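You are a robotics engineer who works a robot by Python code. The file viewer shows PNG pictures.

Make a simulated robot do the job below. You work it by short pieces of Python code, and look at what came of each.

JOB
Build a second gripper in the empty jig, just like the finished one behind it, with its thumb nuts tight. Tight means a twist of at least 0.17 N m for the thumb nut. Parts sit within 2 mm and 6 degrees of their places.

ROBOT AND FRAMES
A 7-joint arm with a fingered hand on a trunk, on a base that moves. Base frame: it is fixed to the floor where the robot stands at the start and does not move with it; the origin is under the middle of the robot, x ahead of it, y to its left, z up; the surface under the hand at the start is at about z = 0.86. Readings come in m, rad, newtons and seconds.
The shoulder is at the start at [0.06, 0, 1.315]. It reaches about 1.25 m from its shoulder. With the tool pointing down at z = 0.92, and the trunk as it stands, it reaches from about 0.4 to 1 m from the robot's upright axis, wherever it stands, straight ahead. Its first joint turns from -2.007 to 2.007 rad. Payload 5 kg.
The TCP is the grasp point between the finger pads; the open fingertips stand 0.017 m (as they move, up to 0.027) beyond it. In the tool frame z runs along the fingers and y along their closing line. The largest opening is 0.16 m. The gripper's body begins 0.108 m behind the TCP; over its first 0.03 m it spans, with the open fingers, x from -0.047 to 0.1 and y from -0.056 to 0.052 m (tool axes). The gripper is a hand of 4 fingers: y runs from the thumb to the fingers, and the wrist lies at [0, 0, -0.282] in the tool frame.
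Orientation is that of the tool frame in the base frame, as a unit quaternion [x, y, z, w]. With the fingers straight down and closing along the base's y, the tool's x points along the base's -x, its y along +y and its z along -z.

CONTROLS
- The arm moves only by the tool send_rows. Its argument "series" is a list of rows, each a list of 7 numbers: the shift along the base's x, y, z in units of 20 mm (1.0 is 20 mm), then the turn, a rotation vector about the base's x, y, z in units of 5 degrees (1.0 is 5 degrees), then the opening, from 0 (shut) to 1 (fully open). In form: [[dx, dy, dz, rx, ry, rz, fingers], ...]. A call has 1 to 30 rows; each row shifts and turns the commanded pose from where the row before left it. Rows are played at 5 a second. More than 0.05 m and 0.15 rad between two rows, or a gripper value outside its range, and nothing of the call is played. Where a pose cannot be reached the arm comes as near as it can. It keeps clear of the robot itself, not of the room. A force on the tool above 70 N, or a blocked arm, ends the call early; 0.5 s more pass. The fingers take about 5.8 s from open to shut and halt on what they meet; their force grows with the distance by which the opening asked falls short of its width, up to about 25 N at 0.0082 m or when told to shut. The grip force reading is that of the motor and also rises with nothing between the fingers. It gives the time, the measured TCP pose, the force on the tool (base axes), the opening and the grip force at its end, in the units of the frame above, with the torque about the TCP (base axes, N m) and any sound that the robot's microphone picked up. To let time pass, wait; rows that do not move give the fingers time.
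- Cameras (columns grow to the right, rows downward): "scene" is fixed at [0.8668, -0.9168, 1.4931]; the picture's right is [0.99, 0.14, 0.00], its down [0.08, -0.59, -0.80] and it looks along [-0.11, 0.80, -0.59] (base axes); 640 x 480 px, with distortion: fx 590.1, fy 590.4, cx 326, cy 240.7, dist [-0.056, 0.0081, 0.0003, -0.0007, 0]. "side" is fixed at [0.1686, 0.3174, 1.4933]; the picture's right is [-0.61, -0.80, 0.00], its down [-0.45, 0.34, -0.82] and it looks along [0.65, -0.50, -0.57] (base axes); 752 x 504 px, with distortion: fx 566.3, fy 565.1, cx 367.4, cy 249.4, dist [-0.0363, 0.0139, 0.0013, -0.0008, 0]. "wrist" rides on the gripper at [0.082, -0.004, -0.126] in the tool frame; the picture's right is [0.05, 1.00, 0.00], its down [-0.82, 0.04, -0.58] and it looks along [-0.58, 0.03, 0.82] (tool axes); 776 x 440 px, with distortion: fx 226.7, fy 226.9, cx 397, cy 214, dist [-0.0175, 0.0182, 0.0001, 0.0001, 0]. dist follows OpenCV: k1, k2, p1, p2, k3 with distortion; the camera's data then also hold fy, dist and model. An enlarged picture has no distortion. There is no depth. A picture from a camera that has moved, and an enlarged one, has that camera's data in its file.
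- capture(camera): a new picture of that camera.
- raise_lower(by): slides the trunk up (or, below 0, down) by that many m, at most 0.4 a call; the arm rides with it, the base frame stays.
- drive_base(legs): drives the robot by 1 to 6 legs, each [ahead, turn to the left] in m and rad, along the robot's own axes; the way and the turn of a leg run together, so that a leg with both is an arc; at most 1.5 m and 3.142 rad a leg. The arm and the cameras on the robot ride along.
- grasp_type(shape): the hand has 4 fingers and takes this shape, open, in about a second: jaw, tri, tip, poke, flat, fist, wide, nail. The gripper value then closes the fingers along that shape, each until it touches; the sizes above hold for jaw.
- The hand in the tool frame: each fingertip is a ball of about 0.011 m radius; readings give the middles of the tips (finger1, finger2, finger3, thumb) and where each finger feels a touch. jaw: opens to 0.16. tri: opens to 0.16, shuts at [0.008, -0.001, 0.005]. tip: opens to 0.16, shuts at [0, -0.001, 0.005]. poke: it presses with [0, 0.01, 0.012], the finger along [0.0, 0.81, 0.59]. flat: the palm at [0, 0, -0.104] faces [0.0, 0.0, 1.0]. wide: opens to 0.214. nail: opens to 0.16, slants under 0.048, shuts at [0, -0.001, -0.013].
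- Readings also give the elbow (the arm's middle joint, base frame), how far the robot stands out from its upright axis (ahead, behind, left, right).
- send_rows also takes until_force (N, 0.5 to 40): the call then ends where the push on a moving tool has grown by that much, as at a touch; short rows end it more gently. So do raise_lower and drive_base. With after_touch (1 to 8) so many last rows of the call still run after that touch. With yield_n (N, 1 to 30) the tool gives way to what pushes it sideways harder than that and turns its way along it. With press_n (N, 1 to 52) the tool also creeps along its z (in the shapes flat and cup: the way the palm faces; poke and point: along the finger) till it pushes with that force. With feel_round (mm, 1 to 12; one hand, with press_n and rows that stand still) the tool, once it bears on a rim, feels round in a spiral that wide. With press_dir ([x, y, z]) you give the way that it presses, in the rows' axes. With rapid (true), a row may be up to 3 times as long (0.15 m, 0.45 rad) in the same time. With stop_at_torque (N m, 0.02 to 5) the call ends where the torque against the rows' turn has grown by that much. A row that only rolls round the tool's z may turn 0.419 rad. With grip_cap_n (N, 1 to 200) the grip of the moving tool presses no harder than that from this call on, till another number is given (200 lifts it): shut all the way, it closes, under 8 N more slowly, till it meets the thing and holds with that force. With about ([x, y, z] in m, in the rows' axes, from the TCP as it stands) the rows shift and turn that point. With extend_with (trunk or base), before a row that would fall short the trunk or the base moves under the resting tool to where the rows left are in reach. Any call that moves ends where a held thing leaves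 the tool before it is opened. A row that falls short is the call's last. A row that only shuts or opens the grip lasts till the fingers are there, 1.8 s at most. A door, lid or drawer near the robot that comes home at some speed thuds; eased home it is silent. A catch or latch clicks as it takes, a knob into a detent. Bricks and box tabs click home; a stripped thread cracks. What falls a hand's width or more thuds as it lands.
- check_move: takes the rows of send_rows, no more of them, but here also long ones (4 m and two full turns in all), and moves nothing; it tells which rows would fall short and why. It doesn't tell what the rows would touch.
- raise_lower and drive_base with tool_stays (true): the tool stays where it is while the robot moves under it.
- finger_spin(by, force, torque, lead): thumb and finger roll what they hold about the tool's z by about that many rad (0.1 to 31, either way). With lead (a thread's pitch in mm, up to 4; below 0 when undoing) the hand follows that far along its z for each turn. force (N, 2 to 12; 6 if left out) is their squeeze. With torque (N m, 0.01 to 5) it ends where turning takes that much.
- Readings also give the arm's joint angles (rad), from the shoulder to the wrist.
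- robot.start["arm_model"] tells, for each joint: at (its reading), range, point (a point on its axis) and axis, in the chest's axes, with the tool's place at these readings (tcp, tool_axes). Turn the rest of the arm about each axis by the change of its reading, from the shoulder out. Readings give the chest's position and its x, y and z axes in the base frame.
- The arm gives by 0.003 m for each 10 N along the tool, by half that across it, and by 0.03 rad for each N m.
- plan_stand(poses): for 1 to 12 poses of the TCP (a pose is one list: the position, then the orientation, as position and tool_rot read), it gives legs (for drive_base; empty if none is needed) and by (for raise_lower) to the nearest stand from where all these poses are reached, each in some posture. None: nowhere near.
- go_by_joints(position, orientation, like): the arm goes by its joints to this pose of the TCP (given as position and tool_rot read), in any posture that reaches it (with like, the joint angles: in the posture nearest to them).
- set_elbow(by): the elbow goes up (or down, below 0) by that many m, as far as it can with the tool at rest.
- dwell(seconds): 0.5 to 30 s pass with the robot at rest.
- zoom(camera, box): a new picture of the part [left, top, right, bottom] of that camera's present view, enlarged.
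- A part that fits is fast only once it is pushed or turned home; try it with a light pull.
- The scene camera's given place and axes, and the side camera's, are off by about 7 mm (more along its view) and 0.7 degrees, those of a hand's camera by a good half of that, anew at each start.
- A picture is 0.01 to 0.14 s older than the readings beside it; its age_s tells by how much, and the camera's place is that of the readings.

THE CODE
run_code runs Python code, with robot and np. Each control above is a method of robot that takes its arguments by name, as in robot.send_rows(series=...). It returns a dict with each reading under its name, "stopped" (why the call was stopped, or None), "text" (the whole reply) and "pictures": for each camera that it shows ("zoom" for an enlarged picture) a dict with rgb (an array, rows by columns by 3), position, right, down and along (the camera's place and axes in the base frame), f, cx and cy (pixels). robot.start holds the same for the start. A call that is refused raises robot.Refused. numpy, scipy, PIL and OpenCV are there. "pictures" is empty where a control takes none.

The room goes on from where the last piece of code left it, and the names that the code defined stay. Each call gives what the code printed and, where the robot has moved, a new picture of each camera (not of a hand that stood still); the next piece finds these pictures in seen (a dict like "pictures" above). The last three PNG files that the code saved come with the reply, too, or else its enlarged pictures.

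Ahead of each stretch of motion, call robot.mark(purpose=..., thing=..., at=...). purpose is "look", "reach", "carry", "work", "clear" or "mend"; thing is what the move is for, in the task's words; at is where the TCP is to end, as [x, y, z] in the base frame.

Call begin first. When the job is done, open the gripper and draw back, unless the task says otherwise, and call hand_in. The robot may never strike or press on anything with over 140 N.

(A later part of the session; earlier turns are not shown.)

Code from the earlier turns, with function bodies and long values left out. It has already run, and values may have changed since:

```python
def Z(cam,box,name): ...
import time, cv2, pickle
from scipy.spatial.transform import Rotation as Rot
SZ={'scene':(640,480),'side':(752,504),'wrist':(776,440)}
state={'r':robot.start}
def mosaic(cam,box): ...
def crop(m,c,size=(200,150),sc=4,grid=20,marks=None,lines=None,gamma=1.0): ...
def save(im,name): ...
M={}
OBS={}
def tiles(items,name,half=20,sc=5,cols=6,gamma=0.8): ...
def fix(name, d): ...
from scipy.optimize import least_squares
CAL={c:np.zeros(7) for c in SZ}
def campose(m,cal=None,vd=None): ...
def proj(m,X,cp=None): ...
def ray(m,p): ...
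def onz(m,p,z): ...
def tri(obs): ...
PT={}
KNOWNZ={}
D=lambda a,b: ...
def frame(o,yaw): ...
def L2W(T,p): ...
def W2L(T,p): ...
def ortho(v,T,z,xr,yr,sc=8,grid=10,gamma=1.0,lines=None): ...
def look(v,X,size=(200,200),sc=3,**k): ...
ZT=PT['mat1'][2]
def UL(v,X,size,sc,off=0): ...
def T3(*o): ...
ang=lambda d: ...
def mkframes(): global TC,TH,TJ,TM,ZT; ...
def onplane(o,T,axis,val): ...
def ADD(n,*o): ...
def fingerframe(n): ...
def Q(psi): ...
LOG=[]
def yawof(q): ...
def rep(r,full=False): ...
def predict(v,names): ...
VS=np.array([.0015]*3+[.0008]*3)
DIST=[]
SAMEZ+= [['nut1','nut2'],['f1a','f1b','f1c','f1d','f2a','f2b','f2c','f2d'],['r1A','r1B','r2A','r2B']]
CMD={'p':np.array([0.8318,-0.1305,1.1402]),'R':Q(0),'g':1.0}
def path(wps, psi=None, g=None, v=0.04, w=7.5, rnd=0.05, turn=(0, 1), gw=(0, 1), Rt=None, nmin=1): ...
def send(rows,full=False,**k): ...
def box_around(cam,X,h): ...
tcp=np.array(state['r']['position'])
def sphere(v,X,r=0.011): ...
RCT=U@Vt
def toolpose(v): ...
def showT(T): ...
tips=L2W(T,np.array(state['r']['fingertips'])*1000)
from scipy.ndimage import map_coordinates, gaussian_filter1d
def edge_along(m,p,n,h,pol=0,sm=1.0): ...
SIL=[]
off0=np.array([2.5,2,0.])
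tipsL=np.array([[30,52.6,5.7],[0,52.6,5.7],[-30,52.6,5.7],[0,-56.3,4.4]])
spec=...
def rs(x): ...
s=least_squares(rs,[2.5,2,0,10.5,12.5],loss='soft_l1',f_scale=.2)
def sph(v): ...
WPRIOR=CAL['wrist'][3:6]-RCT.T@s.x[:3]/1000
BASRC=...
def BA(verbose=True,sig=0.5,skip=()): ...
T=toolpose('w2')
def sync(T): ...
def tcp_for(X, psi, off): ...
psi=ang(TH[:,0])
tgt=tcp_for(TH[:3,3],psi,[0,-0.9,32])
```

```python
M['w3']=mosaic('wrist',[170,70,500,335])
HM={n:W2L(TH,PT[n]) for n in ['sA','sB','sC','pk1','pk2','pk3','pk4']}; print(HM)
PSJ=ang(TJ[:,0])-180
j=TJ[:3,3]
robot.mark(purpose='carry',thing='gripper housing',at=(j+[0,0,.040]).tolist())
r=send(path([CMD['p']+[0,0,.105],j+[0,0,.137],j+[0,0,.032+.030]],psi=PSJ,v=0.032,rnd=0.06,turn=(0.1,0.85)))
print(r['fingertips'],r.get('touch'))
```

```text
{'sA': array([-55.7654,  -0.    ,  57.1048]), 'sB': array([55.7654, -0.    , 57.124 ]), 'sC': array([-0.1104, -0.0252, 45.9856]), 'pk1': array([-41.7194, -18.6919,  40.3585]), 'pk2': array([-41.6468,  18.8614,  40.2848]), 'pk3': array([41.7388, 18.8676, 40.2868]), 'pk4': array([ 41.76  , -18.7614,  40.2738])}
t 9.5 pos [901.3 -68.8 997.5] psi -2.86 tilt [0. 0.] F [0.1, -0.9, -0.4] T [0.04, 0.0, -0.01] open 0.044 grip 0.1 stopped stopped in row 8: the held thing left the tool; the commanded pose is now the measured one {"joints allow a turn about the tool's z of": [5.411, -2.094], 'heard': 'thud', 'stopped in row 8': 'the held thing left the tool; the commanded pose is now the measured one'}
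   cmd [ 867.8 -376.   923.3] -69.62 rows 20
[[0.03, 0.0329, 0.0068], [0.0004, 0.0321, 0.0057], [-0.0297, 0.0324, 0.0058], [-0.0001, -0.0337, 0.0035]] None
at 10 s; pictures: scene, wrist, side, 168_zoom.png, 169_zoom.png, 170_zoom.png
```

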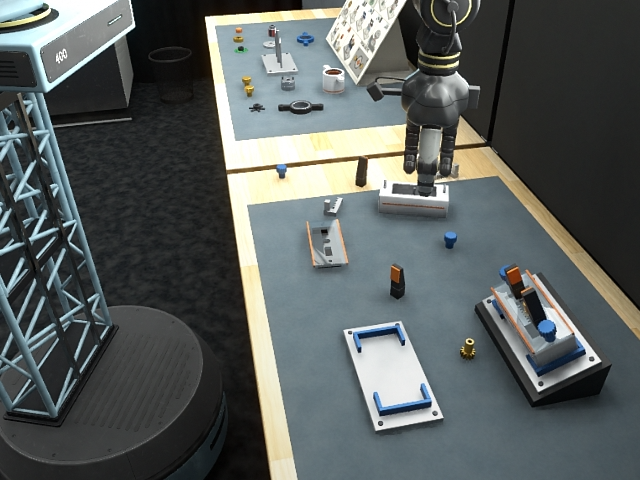

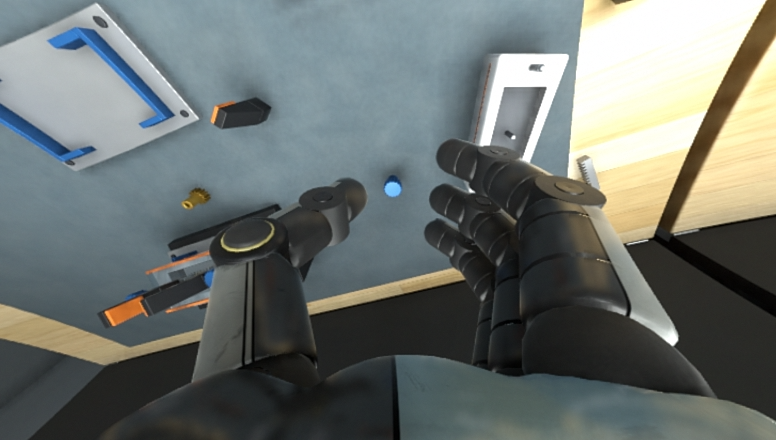

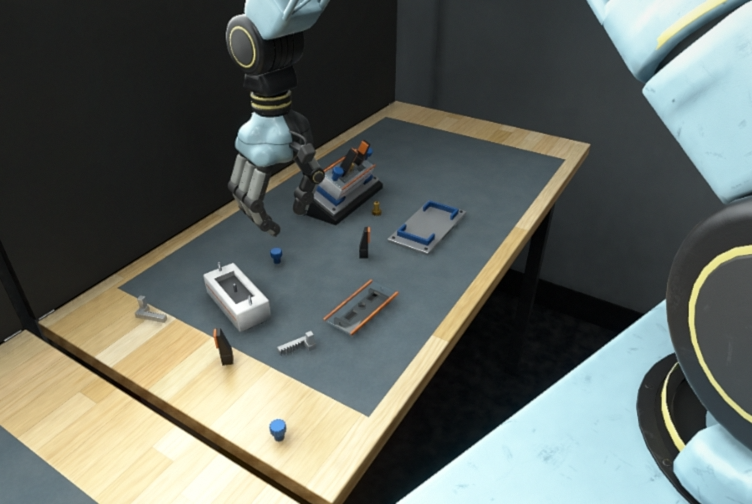

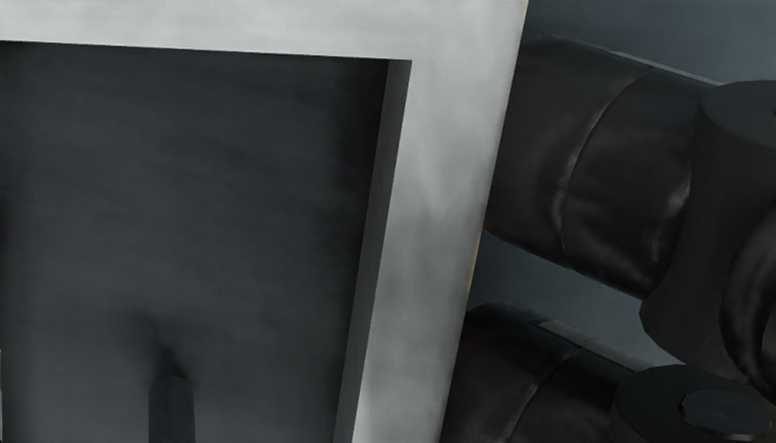

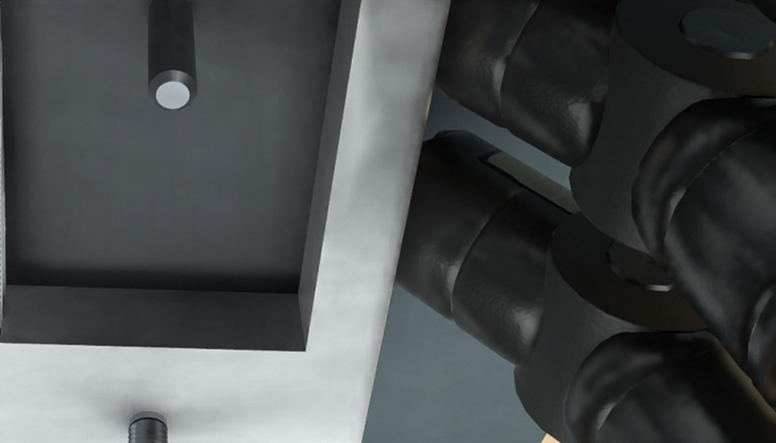

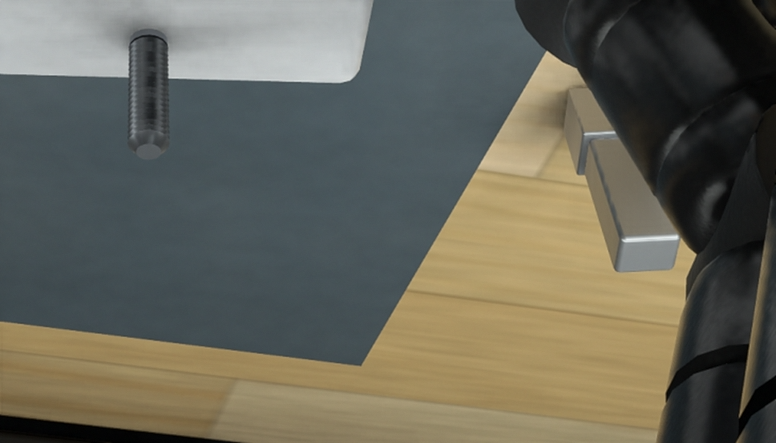

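```python
r=state['r']; CMD['p']=np.array(r['position']); CMD['psi']=yawof(r['tool_rot'])[0]
def send(rows,full=False,**k):
    for i in range(0,len(rows),30):
        ch=rows[i:i+30]
        r=robot.send_rows(series=[[float(x) for x in a] for a in ch],**k)
        A=np.array(ch); CMD['p']=CMD['p']+A[:,:3].sum(0)*.02; CMD['psi']=CMD.get('psi',0)+A[:,5].sum()*5; CMD['g']=A[-1,6]
        rep(r,full); LOG[-1]['cmd']=(CMD['p'].copy(),CMD['psi'])
        print('   cmd',np.round(CMD['p']*1000,1),round(CMD['psi'],2),'rows',len(ch))
        if r['stopped']:
            CMD['p']=np.array(r['position']); a=yawof(r['tool_rot'])[0]; CMD['psi']=a+360*round((CMD['psi']-a)/360); break
    return r
M['w4']=mosaic('wrist',[60,5,600,225])
hx=np.array([.885,.04,.89])
M['sc']=mosaic('scene',box_around('scene',hx,(50,38))); M['si']=mosaic('side',box_around('side',hx,(60,40)))
save(np.hstack([look('sc',hx,(560,400),1.2,grid=0),look('si',hx,(560,400),1.2,grid=0)]),'a')
save(crop(M['w3'],(2400,1100),(1200,1400),0.6,0,gamma=.7),'b')
it=predict('w4',['J1','J2','pin_top','f1a','f1b','f1c','f1d','r2B'])+predict('w3',['mat2','r2p1','r2p2','r2p3','r2p4','sA','sB','sC','pk1','pk2','pk3','pk4'])
tiles(it,'c',40,2.5 if False else 3,cols=5)
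```

```text
at 10 s; pictures: a.png, b.png, c.png
```

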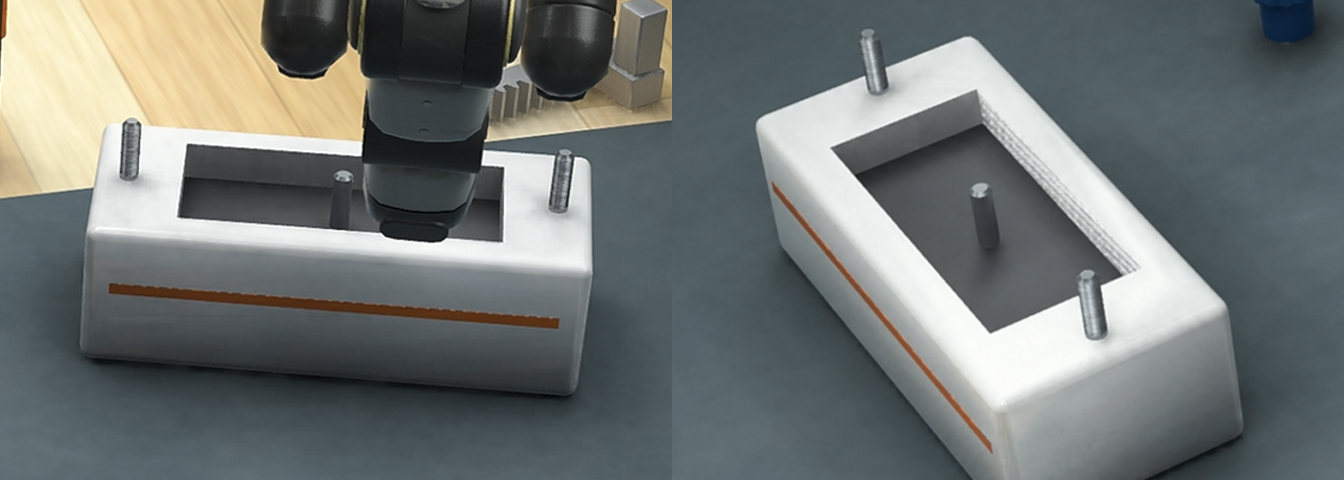

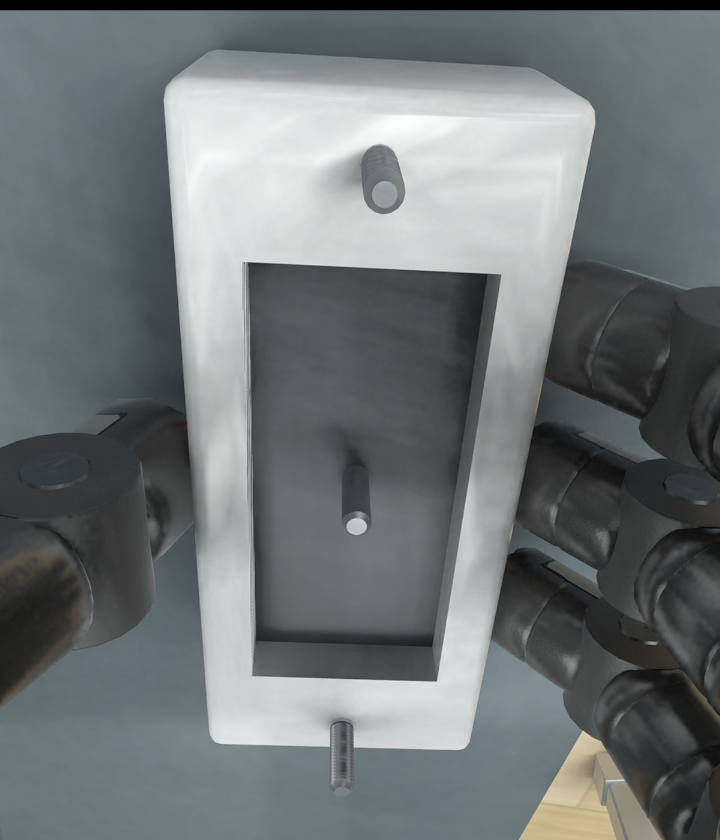

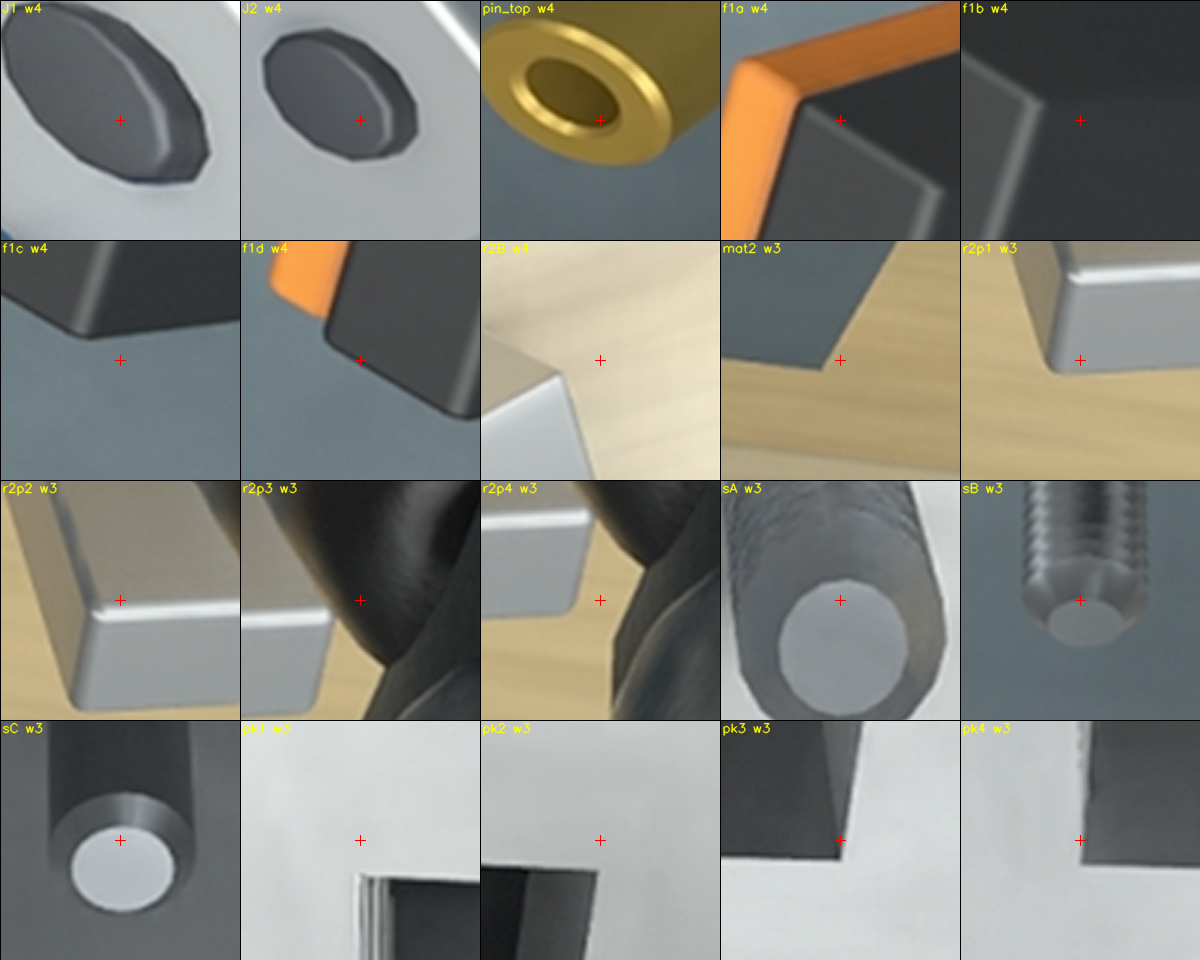

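```python
fix('c',[(85,84),(327,92),(570,91),(801,99),(1040,101),(82,337),(326,337),(560,372),(822,371),(1051,372),(94,611),(332,612),(574,613),(843,648),(1086,624),(123,869),(358,874),(599,871),(841,860),(1081,863)])
HOBS={k:OBS.pop(k) for k in list(OBS) if k[1]=='w3' and k[0] in HM}
BA(); mkframes()
HM={'sA':[-55.77,0,57.1],'sB':[55.77,0,57.1],'sC':[0,0,46.0],'pk1':[-41.72,-18.8,40.3],'pk2':[-41.72,18.8,40.3],'pk3':[41.72,18.8,40.3],'pk4':[41.72,-18.8,40.3]}
def applyd(T,x):
    U=T.copy(); U[:3,:3]=Rot.from_rotvec(x[:3]).as_matrix()@T[:3,:3]; U[:3,3]=T[:3,3]+x[3:]; return U
def fitpose(T0,obs,free=(0,1,2,3,4,5)):
    free=list(free)
    def full(x): a=np.zeros(6);a[free]=x;return a
    f=lambda x: np.concatenate([proj(v,L2W(applyd(T0,full(x)),l))-p for l,v,p in obs])
    s=least_squares(f,np.zeros(len(free)),x_scale=.001); print('fit rms',np.sqrt((s.fun**2).mean()).round(2)); return applyd(T0,full(s.x))
def desc(T,name=''):
    e=Rot.from_matrix(T[:3,:3]).as_euler('ZYX',degrees=True); print(name,np.round(T[:3,3]*1000,2),'yaw,pitch,roll',e.round(2))
inv=np.linalg.inv
T3_=fitpose(TH,[(HM[k[0]],k[1],p) for k,p in HOBS.items()]); desc(T3_,'housing in grip'); desc(TH,'before'); showT(toolpose('w3')); desc(inv(toolpose('w3'))@T3_,'in tool')
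c=UL('sc',hx,(560,400),1.2); s=UL('si',hx,(560,400),1.2,672)
ob=[('sA',c(131,120)),('sB',c(565,152)),('sC',c(343,174)),('pk1',c(177,217)),('pk2',c(187,144)),('pk3',c(504,167)),('pk4',c(503,242)),('sA',s(1087,274)),('sB',s(869,33)),('sC',s(980,187)),('pk2',s(989,333)),('pk3',s(831,149)),('pk4',s(976,89))]
TH2=fitpose(frame([.885,.04,ZT],0),[(HM[n],)+o for n,o in ob],(2,3,4)); desc(TH2,'now')
showT(toolpose('w4'))
```

```text
sc0 rms 0.32 []
si0 rms 0.31 []
w0 rms 0.33 []
w1 rms 0.34 []
w2 rms 0.35 []
w3 rms 0.22 []
w4 rms 0.23 []
scene [ -1.28 -11.71   0.47  -1.09   7.29   0.72  -1.89] [0.44 1.89 1.43 2.1  0.9  2.92 1.71]
side [-10.68   2.96   3.79   0.16  -1.78   3.22  -0.32] [0.5  1.97 1.36 1.72 0.78 2.57 1.52]
wrist [ 1.88  2.48  4.73 -0.84  2.92  0.61  0.12] [1.04 1.59 2.1  0.3  0.3  0.3  1.22]
w0 [-1.37 -0.27  1.57 -0.49  0.16  0.15]
w1 [ 1.58  0.02 -0.04  0.41 -0.04 -0.35]
w2 [ 0.67 -0.19  1.14 -1.45 -0.08  0.25]
w3 [ 1.33 -0.18  0.41  0.4  -0.53 -0.22]
w4 [-2.36  0.86 -4.2   1.46  0.14 -0.24]
J1 [ 806.1 -313.6  870.6] [0.8 0.8 0.9]
ch0 [ 740.7 -110.5  880. ] [0.6 0.6 0.9]
mat1 [565.5  10.5 861. ] [0.8 0.7 0.9]
sC [913.   43.2 907. ] [0.7 0.8 0.8]
71.68 161.24 111.6
fit rms 0.48
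housing in grip [912.29  44.24 861.48] yaw,pitch,roll [30.51  0.15 -0.22]
before [913.04  43.29 860.99] yaw,pitch,roll [30.43  0.    0.  ]
tool [913.33  44.28 893.31] psi 30.56 [-0.02 -0.04]
in tool [ 0.93  0.53 31.83] yaw,pitch,roll [-179.95   -0.18  179.82]
fit rms 1.48
now [885.62  44.59 860.99] yaw,pitch,roll [-0.61  0.    0.  ]
tool [901.08 -67.48 998.  ] psi -2.68 [ 0.05 -0.09]
at 10 s; pictures: none, as the robot has not moved
```

```python
desc(fitpose(TH2,[(HM[n],)+o for n,o in ob]),'6dof')
sync(toolpose('w4'))
psi=ang(TH2[:,0]); tgt=tcp_for(TH2[:3,3],psi,[0,0,25.5])
robot.mark(purpose='mend',thing='gripper housing',at=tgt.tolist())
r=send(path([tgt+[0,0,.085],tgt],psi=psi,g=0.074/0.16,v=0.02,gw=(0,0.3),rnd=0.035))
r=send([[0,0,0,0,0,0,0]]); print(r['fingertips'],r.get('touch'))
r=send([[0,0,0.1,0,0,0,0],[0,0,0.15,0,0,0,0],[0,0,0.15,0,0,0,0]],True)
```

```text
fit rms 0.69
6dof [885.33  44.39 861.7 ] yaw,pitch,roll [-0.57  0.07 -0.13]
t 12.3 pos [885.7  43.7 887.6] psi -0.92 tilt [ 0.11 -0.23] F [-0.6, 0.3, 0.5] T [0.02, 0.02, 0.03] open 0.073 grip 0.0 stopped None {"joints allow a turn about the tool's z of": [5.236, -2.269]}
   cmd [885.6  44.6 886.5] -0.61 rows 12
t 13.9 pos [885.8  43.7 886. ] psi -0.92 tilt [ 0.23 -0.23] F [-0.6, 0.4, 0.4] T [0.06, 0.04, -0.01] open 0.0528 grip 25.5 stopped None {'mean force': [-0.3, 0.18, -0.05], 'touch': [[0.0302, 0.0281, 0.0052], [-0.0002, 0.0286, 0.0049], [-0.03, 0.0292, 0.006], [-0.0002, -0.0289, 0.0043]], "joints allow a turn about the tool's z of": [5.236, -2.269]}
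   cmd [885.6  44.6 886.5] -0.61 rows 1
[[0.0306, 0.0372, 0.0057], [0.0007, 0.0372, 0.0067], [-0.0303, 0.0368, 0.0058], [-0.0003, -0.0379, 0.0041]] [[0.0302, 0.0281, 0.0052], [-0.0002, 0.0286, 0.0049], [-0.03, 0.0292, 0.006], [-0.0002, -0.0289, 0.0043]]
time: 15.0
position: [0.8858, 0.0444, 0.8944]
tool_rot: [0.008, 1.0, 0.001, 0.002]
wrist_force: [0.6, 0.3, -3.1]
wrist_torque: [-0.02, 0.05, 0.0]
opening: 0.0524
finger_force: 25.0
shape: jaw
fingertips: [[0.0306, 0.0372, 0.0057], [0.0007, 0.0372, 0.0067], [-0.0303, 0.0368, 0.0058], [-0.0003, -0.0379, 0.0041]]
touch: [[0.03, 0.0289, 0.0063], [-0.0001, 0.0294, 0.0057], [-0.03, 0.0293, 0.005], [0.0007, -0.0296, 0.0036]]
joint angles: [0.124, 1.005, 0.258, 1.637, -0.424, 0.55, -1.171]
elbow: [0.6216, -0.042, 1.5478]
joints allow a turn about the tool's z of: [5.236, -2.269]
trunk travel left (down, up): [-0.67, 0.32]
robot x, y, heading: [0.1192, -0.0007, 0.007]
stands out: [0.831, 0.31, 0.35, 0.35]
chest position: [0.121, 0.0001, 1.3148]
chest axes: [[1.0, 0.0019, -0.0004], [-0.0019, 1.0, -0.0001], [0.0004, 0.0001, 1.0]]
   cmd [885.6  44.6 894.5] -0.61 rows 3
at 15 s; pictures: scene, wrist, side
```

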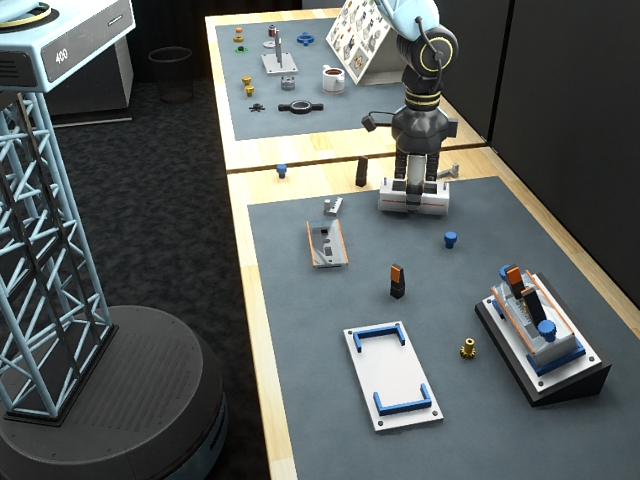

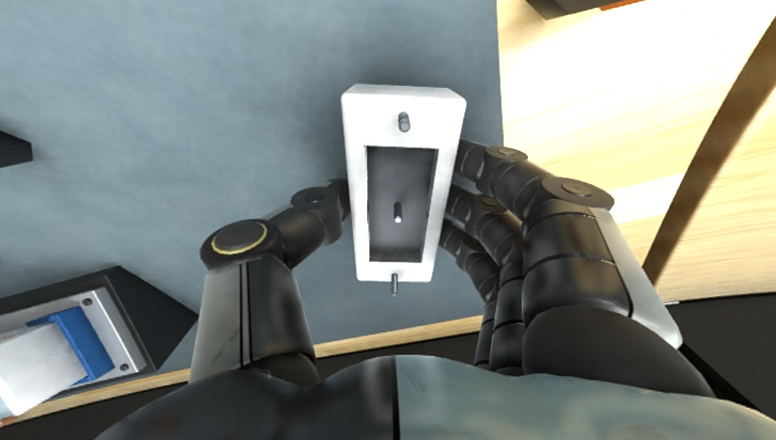

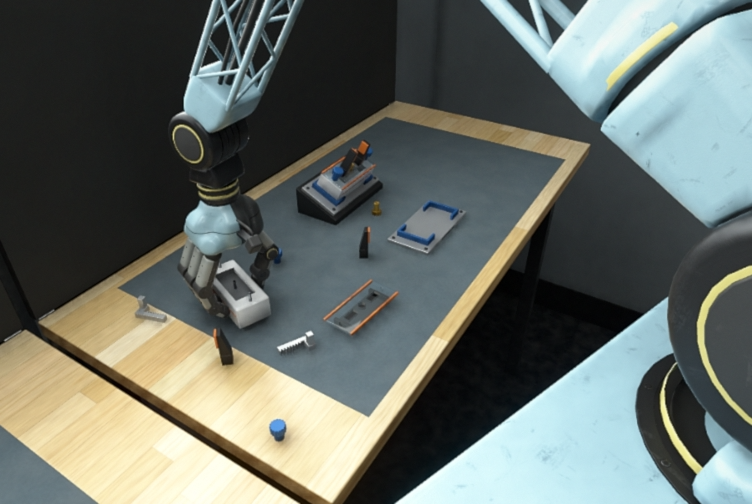

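```python
def boxsegs(lo,hi,which='tvb'):
    x0,y0,z0=lo;x1,y1,z1=hi; c=[(x0,y0),(x1,y0),(x1,y1),(x0,y1)]; o=[]
    for i in range(4):
        a,b=c[i],c[(i+1)%4]
        if 't' in which:o.append(('seg',a+(z1,),b+(z1,)))
        if 'b' in which:o.append(('seg',a+(z0,),b+(z0,)))
        if 'v' in which:o.append(('seg',a+(z0,),a+(z1,)))
    return o
def samples(model,T,v,step=1.0):
    C=W2L(T,campose(M[v])[0]); P=[];Dv=[]
    def seg(a,b):
        a=np.array(a,float);b=np.array(b,float);L=np.linalg.norm(b-a); e=min(0.7,L*.3)
        for t in np.linspace(e,L-e,max(1,int(L/step))): P.append(a+(b-a)*t/L);Dv.append((b-a)/L)
    for e in model['e']:
        if e[0]=='seg': seg(e[1],e[2])
        elif e[0]=='circ':
            for t in np.linspace(0,2*np.pi,max(16,int(2*np.pi*e[2]/step)),endpoint=False):
                P.append(np.array(e[1])+e[2]*np.array([np.cos(t),np.sin(t),0]));Dv.append(np.array([-np.sin(t),np.cos(t),0]))
        elif e[0]=='cyl':
            c=np.array(e[1],float); d=C[:2]-c; L=np.linalg.norm(d)
            if L>e[2]*1.5:
                for sg in(1,-1):
                    a=np.arctan2(d[1],d[0])+sg*np.arccos(e[2]/L); q=c+e[2]*np.array([np.cos(a),np.sin(a)])
                    seg(np.r_[q,e[3]],np.r_[q,e[4]])
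    return np.array(P),np.array(Dv)
def occluded(Xw,Cw,model,T,sh=0.15):
    X=W2L(T,Xw);C=W2L(T,Cw); d=C-X; d/=np.linalg.norm(d,axis=1)[:,None]; d[np.abs(d)<1e-9]=1e-9; o=np.zeros(len(X),bool)
    for s in model['s']:
        if s[0]=='box':
            t0=(np.array(s[1])+sh-X)/d;t1=(np.array(s[2])-sh-X)/d
            a=np.minimum(t0,t1).max(1);b=np.maximum(t0,t1).min(1)
        elif s[0]=='cyl':
            q=X[:,:2]-s[1];A=(d[:,:2]**2).sum(1);B=(q*d[:,:2]).sum(1);Cc=(q**2).sum(1)-(s[2]-sh)**2;ds=B*B-A*Cc;sq=np.sqrt(np.maximum(ds,0))
            z0=(s[3]+sh-X[:,2])/d[:,2];z1=(s[4]-sh-X[:,2])/d[:,2]
            a=np.maximum((-B-sq)/A,np.minimum(z0,z1));b=np.minimum((-B+sq)/A,np.maximum(z0,z1))
        else:
            q=X-s[1];B=(q*d).sum(1);ds=B*B-(q**2).sum(1)+s[2]**2;sq=np.sqrt(np.maximum(ds,0));a=-B-sq;b=-B+sq
        o|=(b>a)&(b>0)
    return o
def handmodel(r=None):
    r=r or state['r']; s=[]
    for i,t in enumerate(np.array(r['fingertips'])*1000):
        sg=-1 if i==3 else 1; R=13 if i==3 else 11
        for k,(dy,dz,dr) in enumerate([(0,0,0),(7,-5,0),(14,-11,1),(20,-16,3),(24,-28,2),(28,-40,3),(30,-52,4),(27,-68,4),(24,-84,4),(20,-100,5)]): s.append(('sph',t+[0,sg*dy,dz],R+dr))
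    s.append(('box',(-50,-57,-290),(50,57,-104)))
    T=np.eye(4);T[:3,:3]=Rot.from_quat(r['tool_rot']).as_matrix();T[:3,3]=r['position']
    return ({'s':s},T)
def search(v,p,n,h,sm=0.9):
    img=M[v]['rgb']; t=np.arange(-h,h+.01,0.5); tg=np.c_[-n[:,1],n[:,0]]; acc=0
    for k in(-2,0,2):
        P=(p[:,None]+tg[:,None]*k+t[None,:,None]*n[:,None]).astype(np.float32)
        acc=acc+cv2.remap(img,P[...,0],P[...,1],cv2.INTER_CUBIC).astype(np.float32)/3
    bad=(acc.sum(2)<1).any(1)
    acc=16*np.sqrt(acc+8)
    g=gaussian_filter1d(acc,2*sm,axis=1,order=1)*2; g=np.sqrt((g**2).mean(2))
    gw=g*np.exp(-(t/h)**2)[None]
    loc=np.zeros_like(g,bool); loc[:,1:-1]=(g[:,1:-1]>=g[:,:-2])&(g[:,1:-1]>=g[:,2:]); gw=gw*loc
    i=np.clip(gw.argmax(1),1,len(t)-2); k=np.arange(len(p)); a,b,c=g[k,i-1],g[k,i],g[k,i+1]
    off=np.clip(0.5*(a-c)/np.minimum(a-2*b+c,-1e-6),-1,1)
    return t[i]+off*0.5,np.where(bad|~loc[k,i],0,b)
def matches(model,T,v,hmm,occ,thr):
    P,Dv=samples(model,T,v); X=L2W(T,P); C,R,f=campose(M[v])
    vis=~occluded(X,C,model,T)
    for om,oT in occ: vis&=~occluded(X,C,om,oT)
    P,Dv,X=P[vis],Dv[vis],X[vis]
    if len(P)==0: return None
    p=proj(v,X); tg=proj(v,L2W(T,P+Dv*.1))-p; tg/=np.linalg.norm(tg,axis=1)[:,None]+1e-9; n=np.c_[-tg[:,1],tg[:,0]]
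    ppm=f/np.median((X-C)@R[:,2])/1000
    o,g=search(v,p,n,max(2.5,hmm*ppm)); ok=g>thr
    return P[ok],(p+n*o[:,None])[ok],n[ok],np.hypot(0.4,0.05*ppm)
def edgefit(model,T,views,free=(0,1,2,3,4,5),hs=(2.5,1.5,1,.6,.4,.4),occ=(),thr=2.0,prior=None):
    free=list(free); T0=T.copy()
    def full(x): a=np.zeros(6);a[free]=x;return a
    for h in hs:
        ms={v:matches(model,T,v,h,occ,thr) for v in views}; ms={v:m for v,m in ms.items() if m is not None and len(m[0])}
        def f(x):
            U=applyd(T,full(x))
            return np.concatenate([((proj(v,L2W(U,P))-q)*n).sum(1)/s for v,(P,q,n,s) in ms.items()]+[full(x)/np.array([.03]*3+[.003]*3)])
        s=least_squares(f,np.zeros(len(free)),x_scale=.001,loss='cauchy',f_scale=max(1,h*4)); T=applyd(T,full(s.x))
    print('  edgefit',{v:(len(P),round(float(np.median(np.abs(((proj(v,L2W(T,P))-q)*n).sum(1)))),2)) for v,(P,q,n,s) in ms.items()})
    return T
def overlay(v,items,occ=(),out=500,margin=8,gamma=.7,focus=None):
    L=[];allp=[]
    C=campose(M[v])[0]
    for j,(model,T) in enumerate(items):
        P,Dv=samples(model,T,v,1.0); X=L2W(T,P); vis=np.ones(len(P),bool)
        for om,oT in list(items)+list(occ): vis&=~occluded(X,C,om,oT)
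        if j==0 or focus=='all': allp.append(proj(v,X))
        a=proj(v,L2W(T,P-Dv*.2))[vis];b=proj(v,L2W(T,P+Dv*.2))[vis]; L+=[(p,q,[(0,255,0),(255,0,0),(255,0,255),(0,200,255)][j%4]) for p,q in zip(a,b)]
    allp=np.vstack(allp); lo,hi=allp.min(0),allp.max(0); ppm=M[v]['f']/np.linalg.norm(items[0][1][:3,3]-C)/1000
    sz=(hi-lo+2*margin*ppm).astype(int); sc=out/sz[1]
    if sz[0]*sc>out*1.5: sz[1]=int(sz[0]/1.5); sc=out/sz[1]
    im=crop(M[v],(lo+hi)/2,sz,sc,0,lines=L,gamma=gamma); return cv2.resize(im,(im.shape[1],out))
HOUS={'e':boxsegs((-41.72,-18.8,30),(41.72,18.8,40.3),'t')+[('circ',(-55.77,0,57.1),1.47),('circ',(55.77,0,57.1),1.47),('circ',(0,0,46),1.68),('cyl',(-55.77,0),2.45,42,55),('cyl',(55.77,0),2.45,42,55)],
 's':[('box',(-64,-29,0),(64,29,30)),('box',(-64,-29,0),(-41.8,29,40.3)),('box',(41.8,-29,0),(64,29,40.3)),('box',(-64,18.8,0),(64,29,40.3)),('box',(-64,-29,0),(64,-18.8,40.3)),('cyl',(-55.77,0),2.45,40,56),('cyl',(55.77,0),2.45,40,56),('cyl',(0,0),2.45,30,45)]}
def reading_T(r=None): return handmodel(r)[1]
NV=[5]
def snap(X=None,wbox=(270,70,520,330),hs=(50,38),hi=(60,40)):
    v='w%d'%NV[0]; NV[0]+=1
    X=np.array(state['r']['position']) if X is None else X
    M[v]=mosaic('wrist',wbox); M['sc']=mosaic('scene',box_around('scene',X,hs)); M['si']=mosaic('side',box_around('side',X,hi)); M[v]['cmd']=(CMD['p'].copy(),CMD['psi'])
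    return v
v=snap()
Tg=TH2.copy(); Tg[2,3]+=0.008
hm=[handmodel()]
Ta=edgefit(HOUS,Tg,['sc','si'],occ=hm); desc(Ta,'fixed')
Tb=edgefit(HOUS,Ta,[v],occ=hm); desc(Tb,'wrist'); desc(inv(toolpose(v))@Tb,'in tool')
save(np.hstack([overlay(u,[(HOUS,T)],hm) for u,T in [('si',Ta),(v,Tb)]]),'a')
```

```text
edgefit {'sc': (252, 0.22), 'si': (302, 0.18)}
fixed [886.08  43.27 868.23] yaw,pitch,roll [-0.52  0.08  0.04]
  edgefit {'w5': (308, 0.93)}
wrist [888.68  44.65 866.36] yaw,pitch,roll [-0.81 -1.45  1.6 ]
in tool [-2.37  1.65 27.94] yaw,pitch,roll [ 179.89    1.25 -178.45]
at 15 s; pictures: a.png
```

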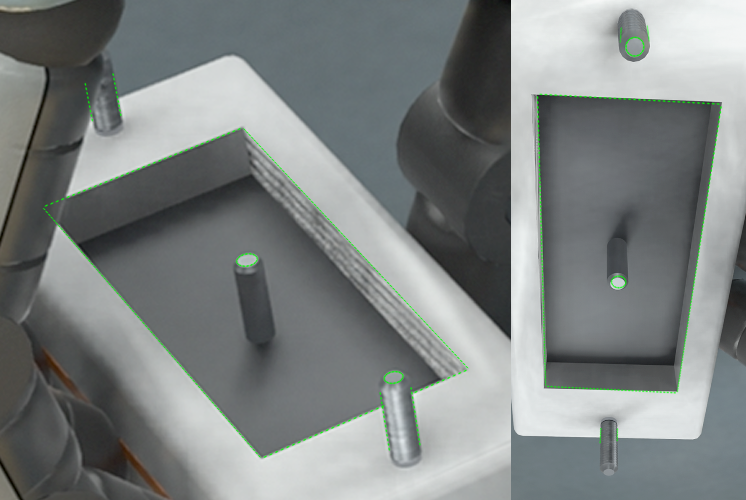

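```python
def path(wps,psi=None,g=None,v=0.04,w=7.5,rnd=0.05,turn=(0,1),gw=(0,1),Rt=None,nmin=1,ramp=(3,3)):
    P=[CMD['p']]+[np.array(a,float) for a in wps]
    pts=[P[0]]
    for i in range(1,len(P)-1):
        a=P[i-1]-P[i];b=P[i+1]-P[i];la=np.linalg.norm(a);lb=np.linalg.norm(b)
        A=P[i]+a/la*min(rnd,la*.5);B=P[i]+b/lb*min(rnd,lb*.5)
        for t in np.linspace(0,1,15): pts.append((1-t)**2*A+2*t*(1-t)*P[i]+t*t*B)
    pts.append(P[-1]); pts=np.array(pts)
    s=np.r_[0,np.cumsum(np.linalg.norm(np.diff(pts,axis=0),axis=1)+1e-9)]; L=s[-1]
    dpsi=0 if psi is None else psi-CMD.get('psi',0)
    g0=CMD['g']; g1=g0 if g is None else g
    for n in range(nmin,200):
        t=np.linspace(0,1,n+1); vel=np.minimum(1,np.minimum((np.arange(n)+1)/ramp[0],(n-np.arange(n))/ramp[1])); u=np.r_[0,np.cumsum(vel)]/vel.sum()
        X=np.array([np.interp(u*L,s,pts[:,k]) for k in range(3)]).T
        a=np.clip((u-turn[0])/(turn[1]-turn[0]),0,1); a=0.5*a+0.5*(3*a*a-2*a**3)
        if np.linalg.norm(np.diff(X,axis=0),axis=1).max()<=v and np.abs(np.diff(a)*dpsi).max()<=w: break
    G=g0+(g1-g0)*np.clip((t-gw[0])/(gw[1]-gw[0]),0,1)
    rt=np.zeros(2) if Rt is None else np.array(Rt)
    return [list((X[i+1]-X[i])/.02)+list((a[i+1]-a[i])*np.r_[rt,dpsi]/5)+[float(G[i+1])] for i in range(n)]
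PSJ=ang(TJ[:,0])-180; j=TJ[:3,3]
robot.mark(purpose='carry',thing='gripper housing',at=(j+[0,0,.034]).tolist())
rows=path([CMD['p']+[0,0,.080],j+[0,0,.026+.088],j+[0,0,.026+.028]],psi=PSJ,v=0.026,w=5,rnd=0.06,turn=(0.12,0.88),ramp=(7,6)); print(len(rows))
r=send(rows)
```

```text
29
t 21.2 pos [ 867.9 -377.9  914. ] psi -69.96 tilt [-0.16 -0.03] F [0.4, 1.2, -3.4] T [-0.03, 0.04, 0.03] open 0.0524 grip 24.5 stopped None {'touch': [[0.0308, 0.0289, 0.0052], [0.0003, 0.029, 0.0057], [-0.0299, 0.0294, 0.0058], [0.0005, -0.029, 0.0037]], "joints allow a turn about the tool's z of": [4.538, -2.793]}
   cmd [ 867.7 -376.9  915. ] -69.73 rows 29
at 21 s; pictures: scene, wrist, side
```

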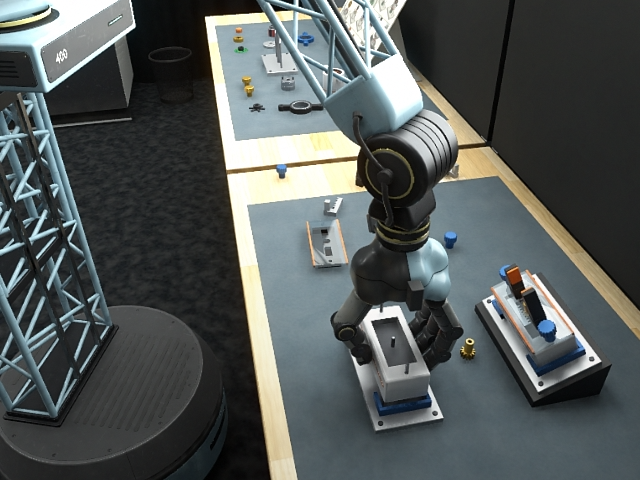

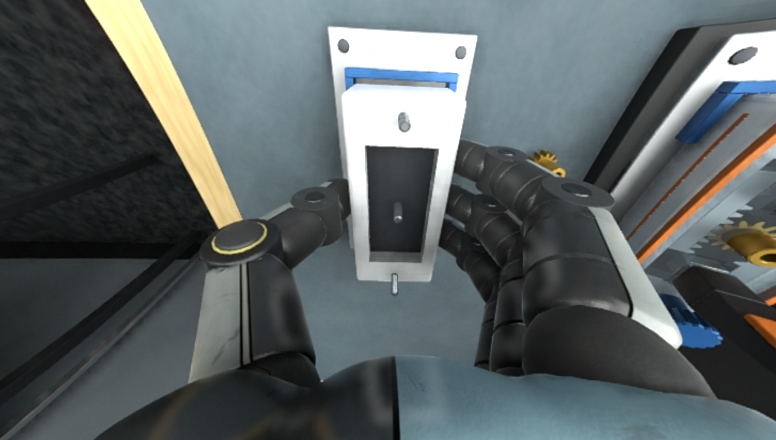

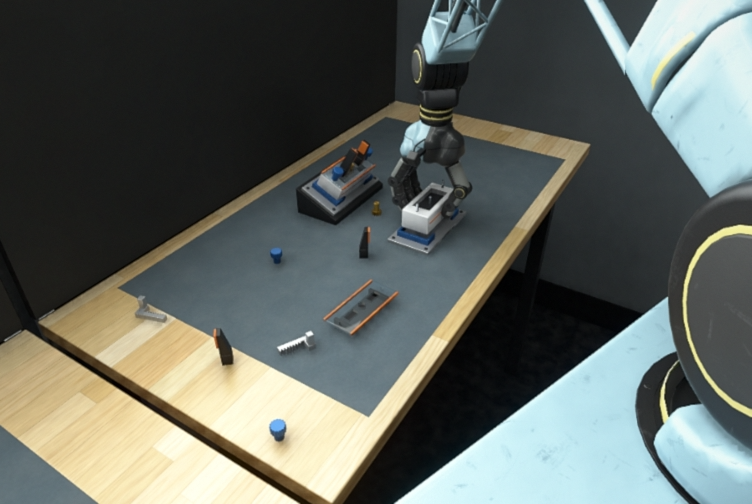

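```python
v=snap(wbox=(310,20,490,310),hs=(55,62))
hm=[handmodel()]
Tg=TJ.copy();Tg[2,3]+=0.028
Ta=edgefit(HOUS,Tg,['sc','si'],occ=hm); desc(Ta,'fixed'); desc(inv(TJ)@Ta,'in jig')
save(np.hstack([overlay(u,[(HOUS,Ta)],hm) for u in ['sc','si',v]]),'a')
for n,l in HM.items(): PT['h6'+n]=L2W(Ta,l)
tiles(predict(v,['J1','J2']+['h6'+n for n in HM]),'b',60,2,cols=5)
```

```text
edgefit {'sc': (249, 0.29), 'si': (335, 0.2)}
fixed [ 868.69 -377.88  888.3 ] yaw,pitch,roll [110.37  -0.11   0.04]
in jig [-1.3  -0.6  27.31] yaw,pitch,roll [ 0.1  -0.11  0.04]
at 21 s; pictures: a.png, b.png
```

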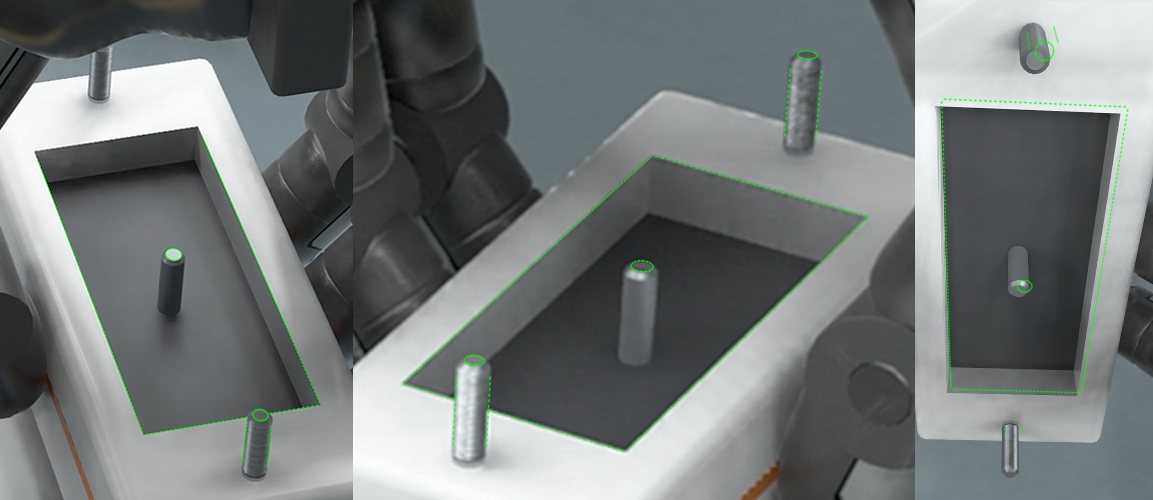

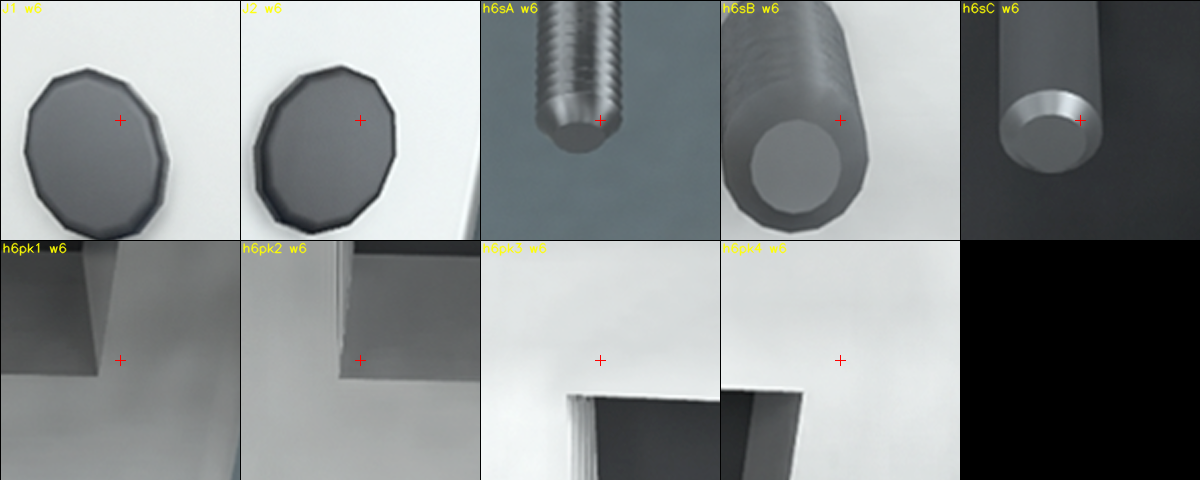

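```python
fix('b',[(93,151),(331,146),(579,137),(796,166),(1051,143),(97,376),(339,378),(566,394),(804,392)])
for n in HM:
    for u in ['sc0','si0']: OBS[('h6'+n,u)]=proj(u,PT['h6'+n])
d=TJ[:3,3]-Ta[:3,3]; d[2]=0
VS=np.array([.0015]*3+[.001]*3)
BA(); mkframes(); showT(toolpose(v)); print(CMD)
def steps(d,n,g=None,dpsi=0,rt=(0,0)):
    g=CMD['g'] if g is None else g
    return [list(np.array(d)/n/.02)+[rt[0]/5/n,rt[1]/5/n,dpsi/5/n,g] for _ in range(n)]
rows=steps(d+[0,0,-.003],1,dpsi=-0.1)+steps([0,0,-.014],4)+steps([0,0,-.0036],2)
r=send(rows,until_force=6)
```

```text
sc0 rms 0.30 []
si0 rms 0.29 []
w0 rms 0.33 []
w1 rms 0.34 []
w2 rms 0.35 []
w3 rms 0.22 []
w4 rms 0.24 []
w6 rms 0.20 []
scene [ -1.28 -10.92   1.    -2.17   7.61  -0.48  -1.9 ] [0.42 1.83 1.38 1.92 0.8  2.69 1.64]
side [-10.7    3.72   4.32  -0.07  -1.77   2.4   -0.42] [0.49 1.88 1.33 1.74 0.79 2.59 1.5 ]
wrist [ 1.55  1.69  5.7  -0.86  2.83  0.55  0.13] [0.93 1.54 2.   0.29 0.3  0.3  1.15]
w0 [-1.1  -0.07  1.35 -0.69  0.03 -0.2 ]
w1 [ 1.84  0.19 -0.28  0.11 -0.06 -0.64]
w2 [ 0.9   0.06  0.94 -1.68 -0.16  0.17]
w3 [ 1.39 -0.27  0.47  0.3  -0.65 -0.15]
w4 [-2.11  1.02 -4.46  1.16  0.17 -0.33]
w6 [-0.82 -0.75  0.64  0.96 -0.87 -0.16]
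J1 [ 805.8 -314.2  870.4] [0.7 0.7 0.9]
ch0 [ 740.4 -110.8  879.8] [0.6 0.5 0.8]
mat1 [565.2  10.5 860.8] [0.8 0.8 0.9]
sC [913.   42.9 906.8] [0.7 0.8 0.8]
71.77 161.4 111.72
tool [ 868.37 -378.73  913.5 ] psi -69.97 [-0.17 -0.08]
{'p': array([ 0.8677, -0.3769,  0.915 ]), 'R': Rotation.from_matrix(array([[-1.,  0.,  0.],
                            [ 0.,  1.,  0.],
                            [ 0.,  0., -1.]])), 'g': np.float64(0.0), 'psi': np.float64(-69.7256122642965)}
t 23.0 pos [ 867.8 -377.5  894.1] psi -69.96 tilt [-0.13 -0.19] F [-0.9, -1.7, -1.7] T [0.02, -0.04, 0.0] open 0.0524 grip 24.8 stopped None {'touch': [[0.0296, 0.0288, 0.0067], [0.0006, 0.0295, 0.0054], [-0.0301, 0.0293, 0.0067], [-0.0003, -0.0288, 0.004]], "joints allow a turn about the tool's z of": [4.538, -2.793]}
   cmd [ 866.7 -375.9  894.4] -69.83 rows 7
at 23 s; pictures: scene, wrist, side
```

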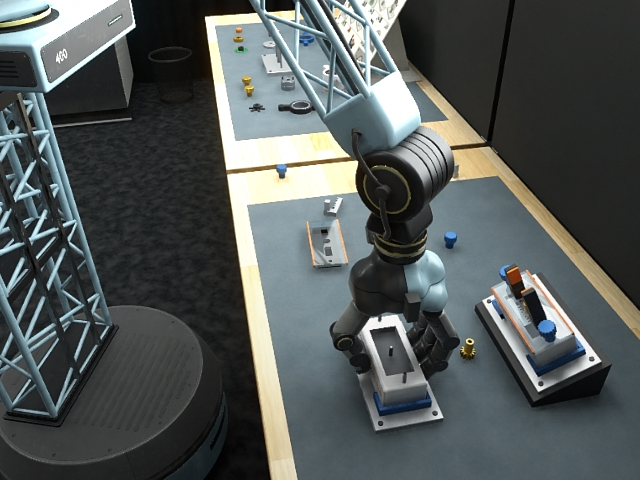

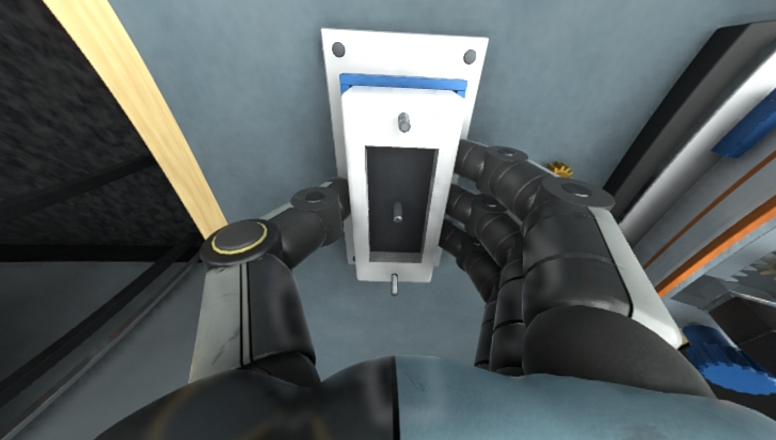

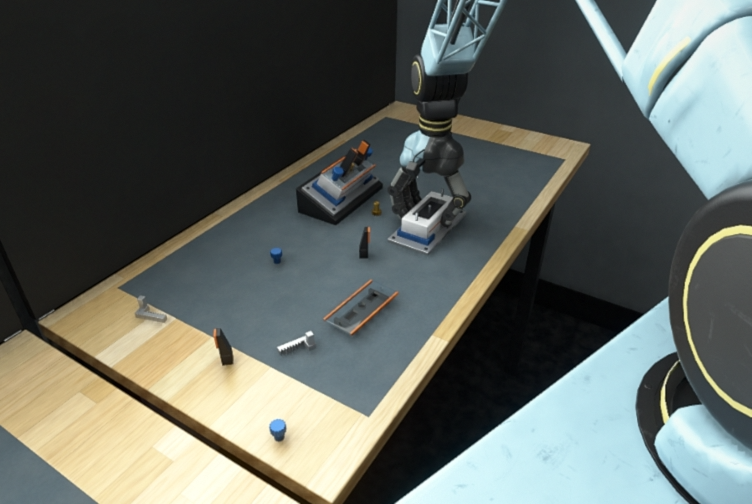

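```python
def fsnap(X=None,hs=(50,38),hi=(60,40)):
    X=np.array(state['r']['position']) if X is None else X
    M['sc']=mosaic('scene',box_around('scene',X,hs)); M['si']=mosaic('side',box_around('side',X,hi))
fsnap(hs=(50,62))
hm=[handmodel()]
Tg=TJ.copy();Tg[2,3]+=0.008
Ta=edgefit(HOUS,Tg,['sc','si'],occ=hm); desc(inv(TJ)@Ta,'in jig')
save(np.hstack([overlay(u,[(HOUS,Ta)],hm,out=350,margin=40) for u in ['sc','si']]),'a')
```

```text
edgefit {'sc': (242, 0.29), 'si': (334, 0.15)}
in jig [0.56 0.18 8.17] yaw,pitch,roll [ 0.01 -0.04 -0.14]
at 23 s; pictures: a.png
```

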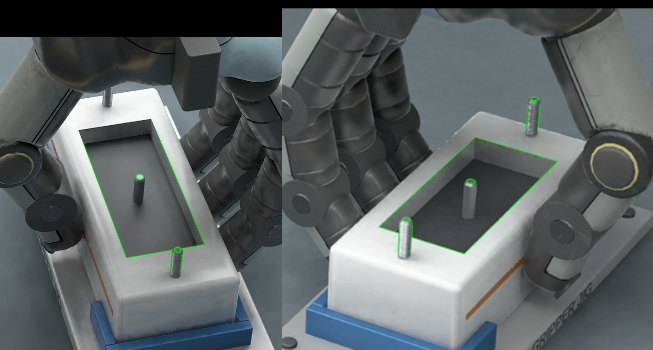

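```python
up=np.array([0.825,-0.31,ZT+0.125])
robot.mark(purpose='clear',thing='gripper housing',at=up.tolist())
r=send([[0,0,0,0,0,0,0.069/0.16]]+path([[CMD['p'][0],CMD['p'][1],ZT+0.118],up],g=0.10/0.16,v=0.025,rnd=0.03)[:0])
r=send(path([[CMD['p'][0],CMD['p'][1],ZT+0.120],up],g=0.10/0.16,v=0.025,rnd=0.03))
robot.mark(purpose='reach',thing='first rack',at=[0.726,0.001,0.889])
r=robot.grasp_type(shape='tip'); rep(r,True)
```

```text
t 24.3 pos [ 868.  -377.4  893.8] psi -69.96 tilt [-0.16 -0.03] F [-1.3, -0.3, -0.2] T [0.0, 0.01, 0.01] open 0.069 grip 0.1 stopped None {'mean force': [-0.13, -0.37, 0.08], "joints allow a turn about the tool's z of": [4.538, -2.793]}
   cmd [ 866.7 -375.9  894.4] -69.83 rows 1
t 26.6 pos [ 824.2 -312.2  986. ] psi -69.96 tilt [-0.2  -0.28] F [0.6, -0.3, -0.9] T [0.01, -0.01, 0.0] open 0.0973 grip 0.0 stopped None {"joints allow a turn about the tool's z of": [4.538, -2.967]}
   cmd [ 825.  -310.   985.8] -69.83 rows 9
time: 27.5
position: [0.8244, -0.3125, 0.9862]
tool_rot: [0.573, 0.819, 0.0, 0.002]
wrist_force: [0.2, -0.3, -0.2]
wrist_torque: [0.02, -0.01, -0.02]
opening: 0.1595
finger_force: 0.0
shape: tip
fingertips: [[0.0302, 0.1182, -0.0106], [0.0, 0.09, 0.0065], [-0.0307, 0.1184, -0.0099], [-0.0004, -0.0902, 0.0046]]
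joint angles: [0.496, 0.853, 0.061, 1.646, -0.08, 0.641, -0.74]
elbow: [0.5392, -0.1883, 1.6101]
trunk travel left (down, up): [-0.67, 0.32]
robot x, y, heading: [0.1192, -0.0007, 0.007]
stands out: [0.843, 0.31, 0.35, 0.373]
chest position: [0.1206, -0.0001, 1.3149]
chest axes: [[1.0, 0.0019, -0.0001], [-0.0019, 1.0, 0.0001], [0.0001, -0.0001, 1.0]]
at 27 s; pictures: scene, wrist, side
```

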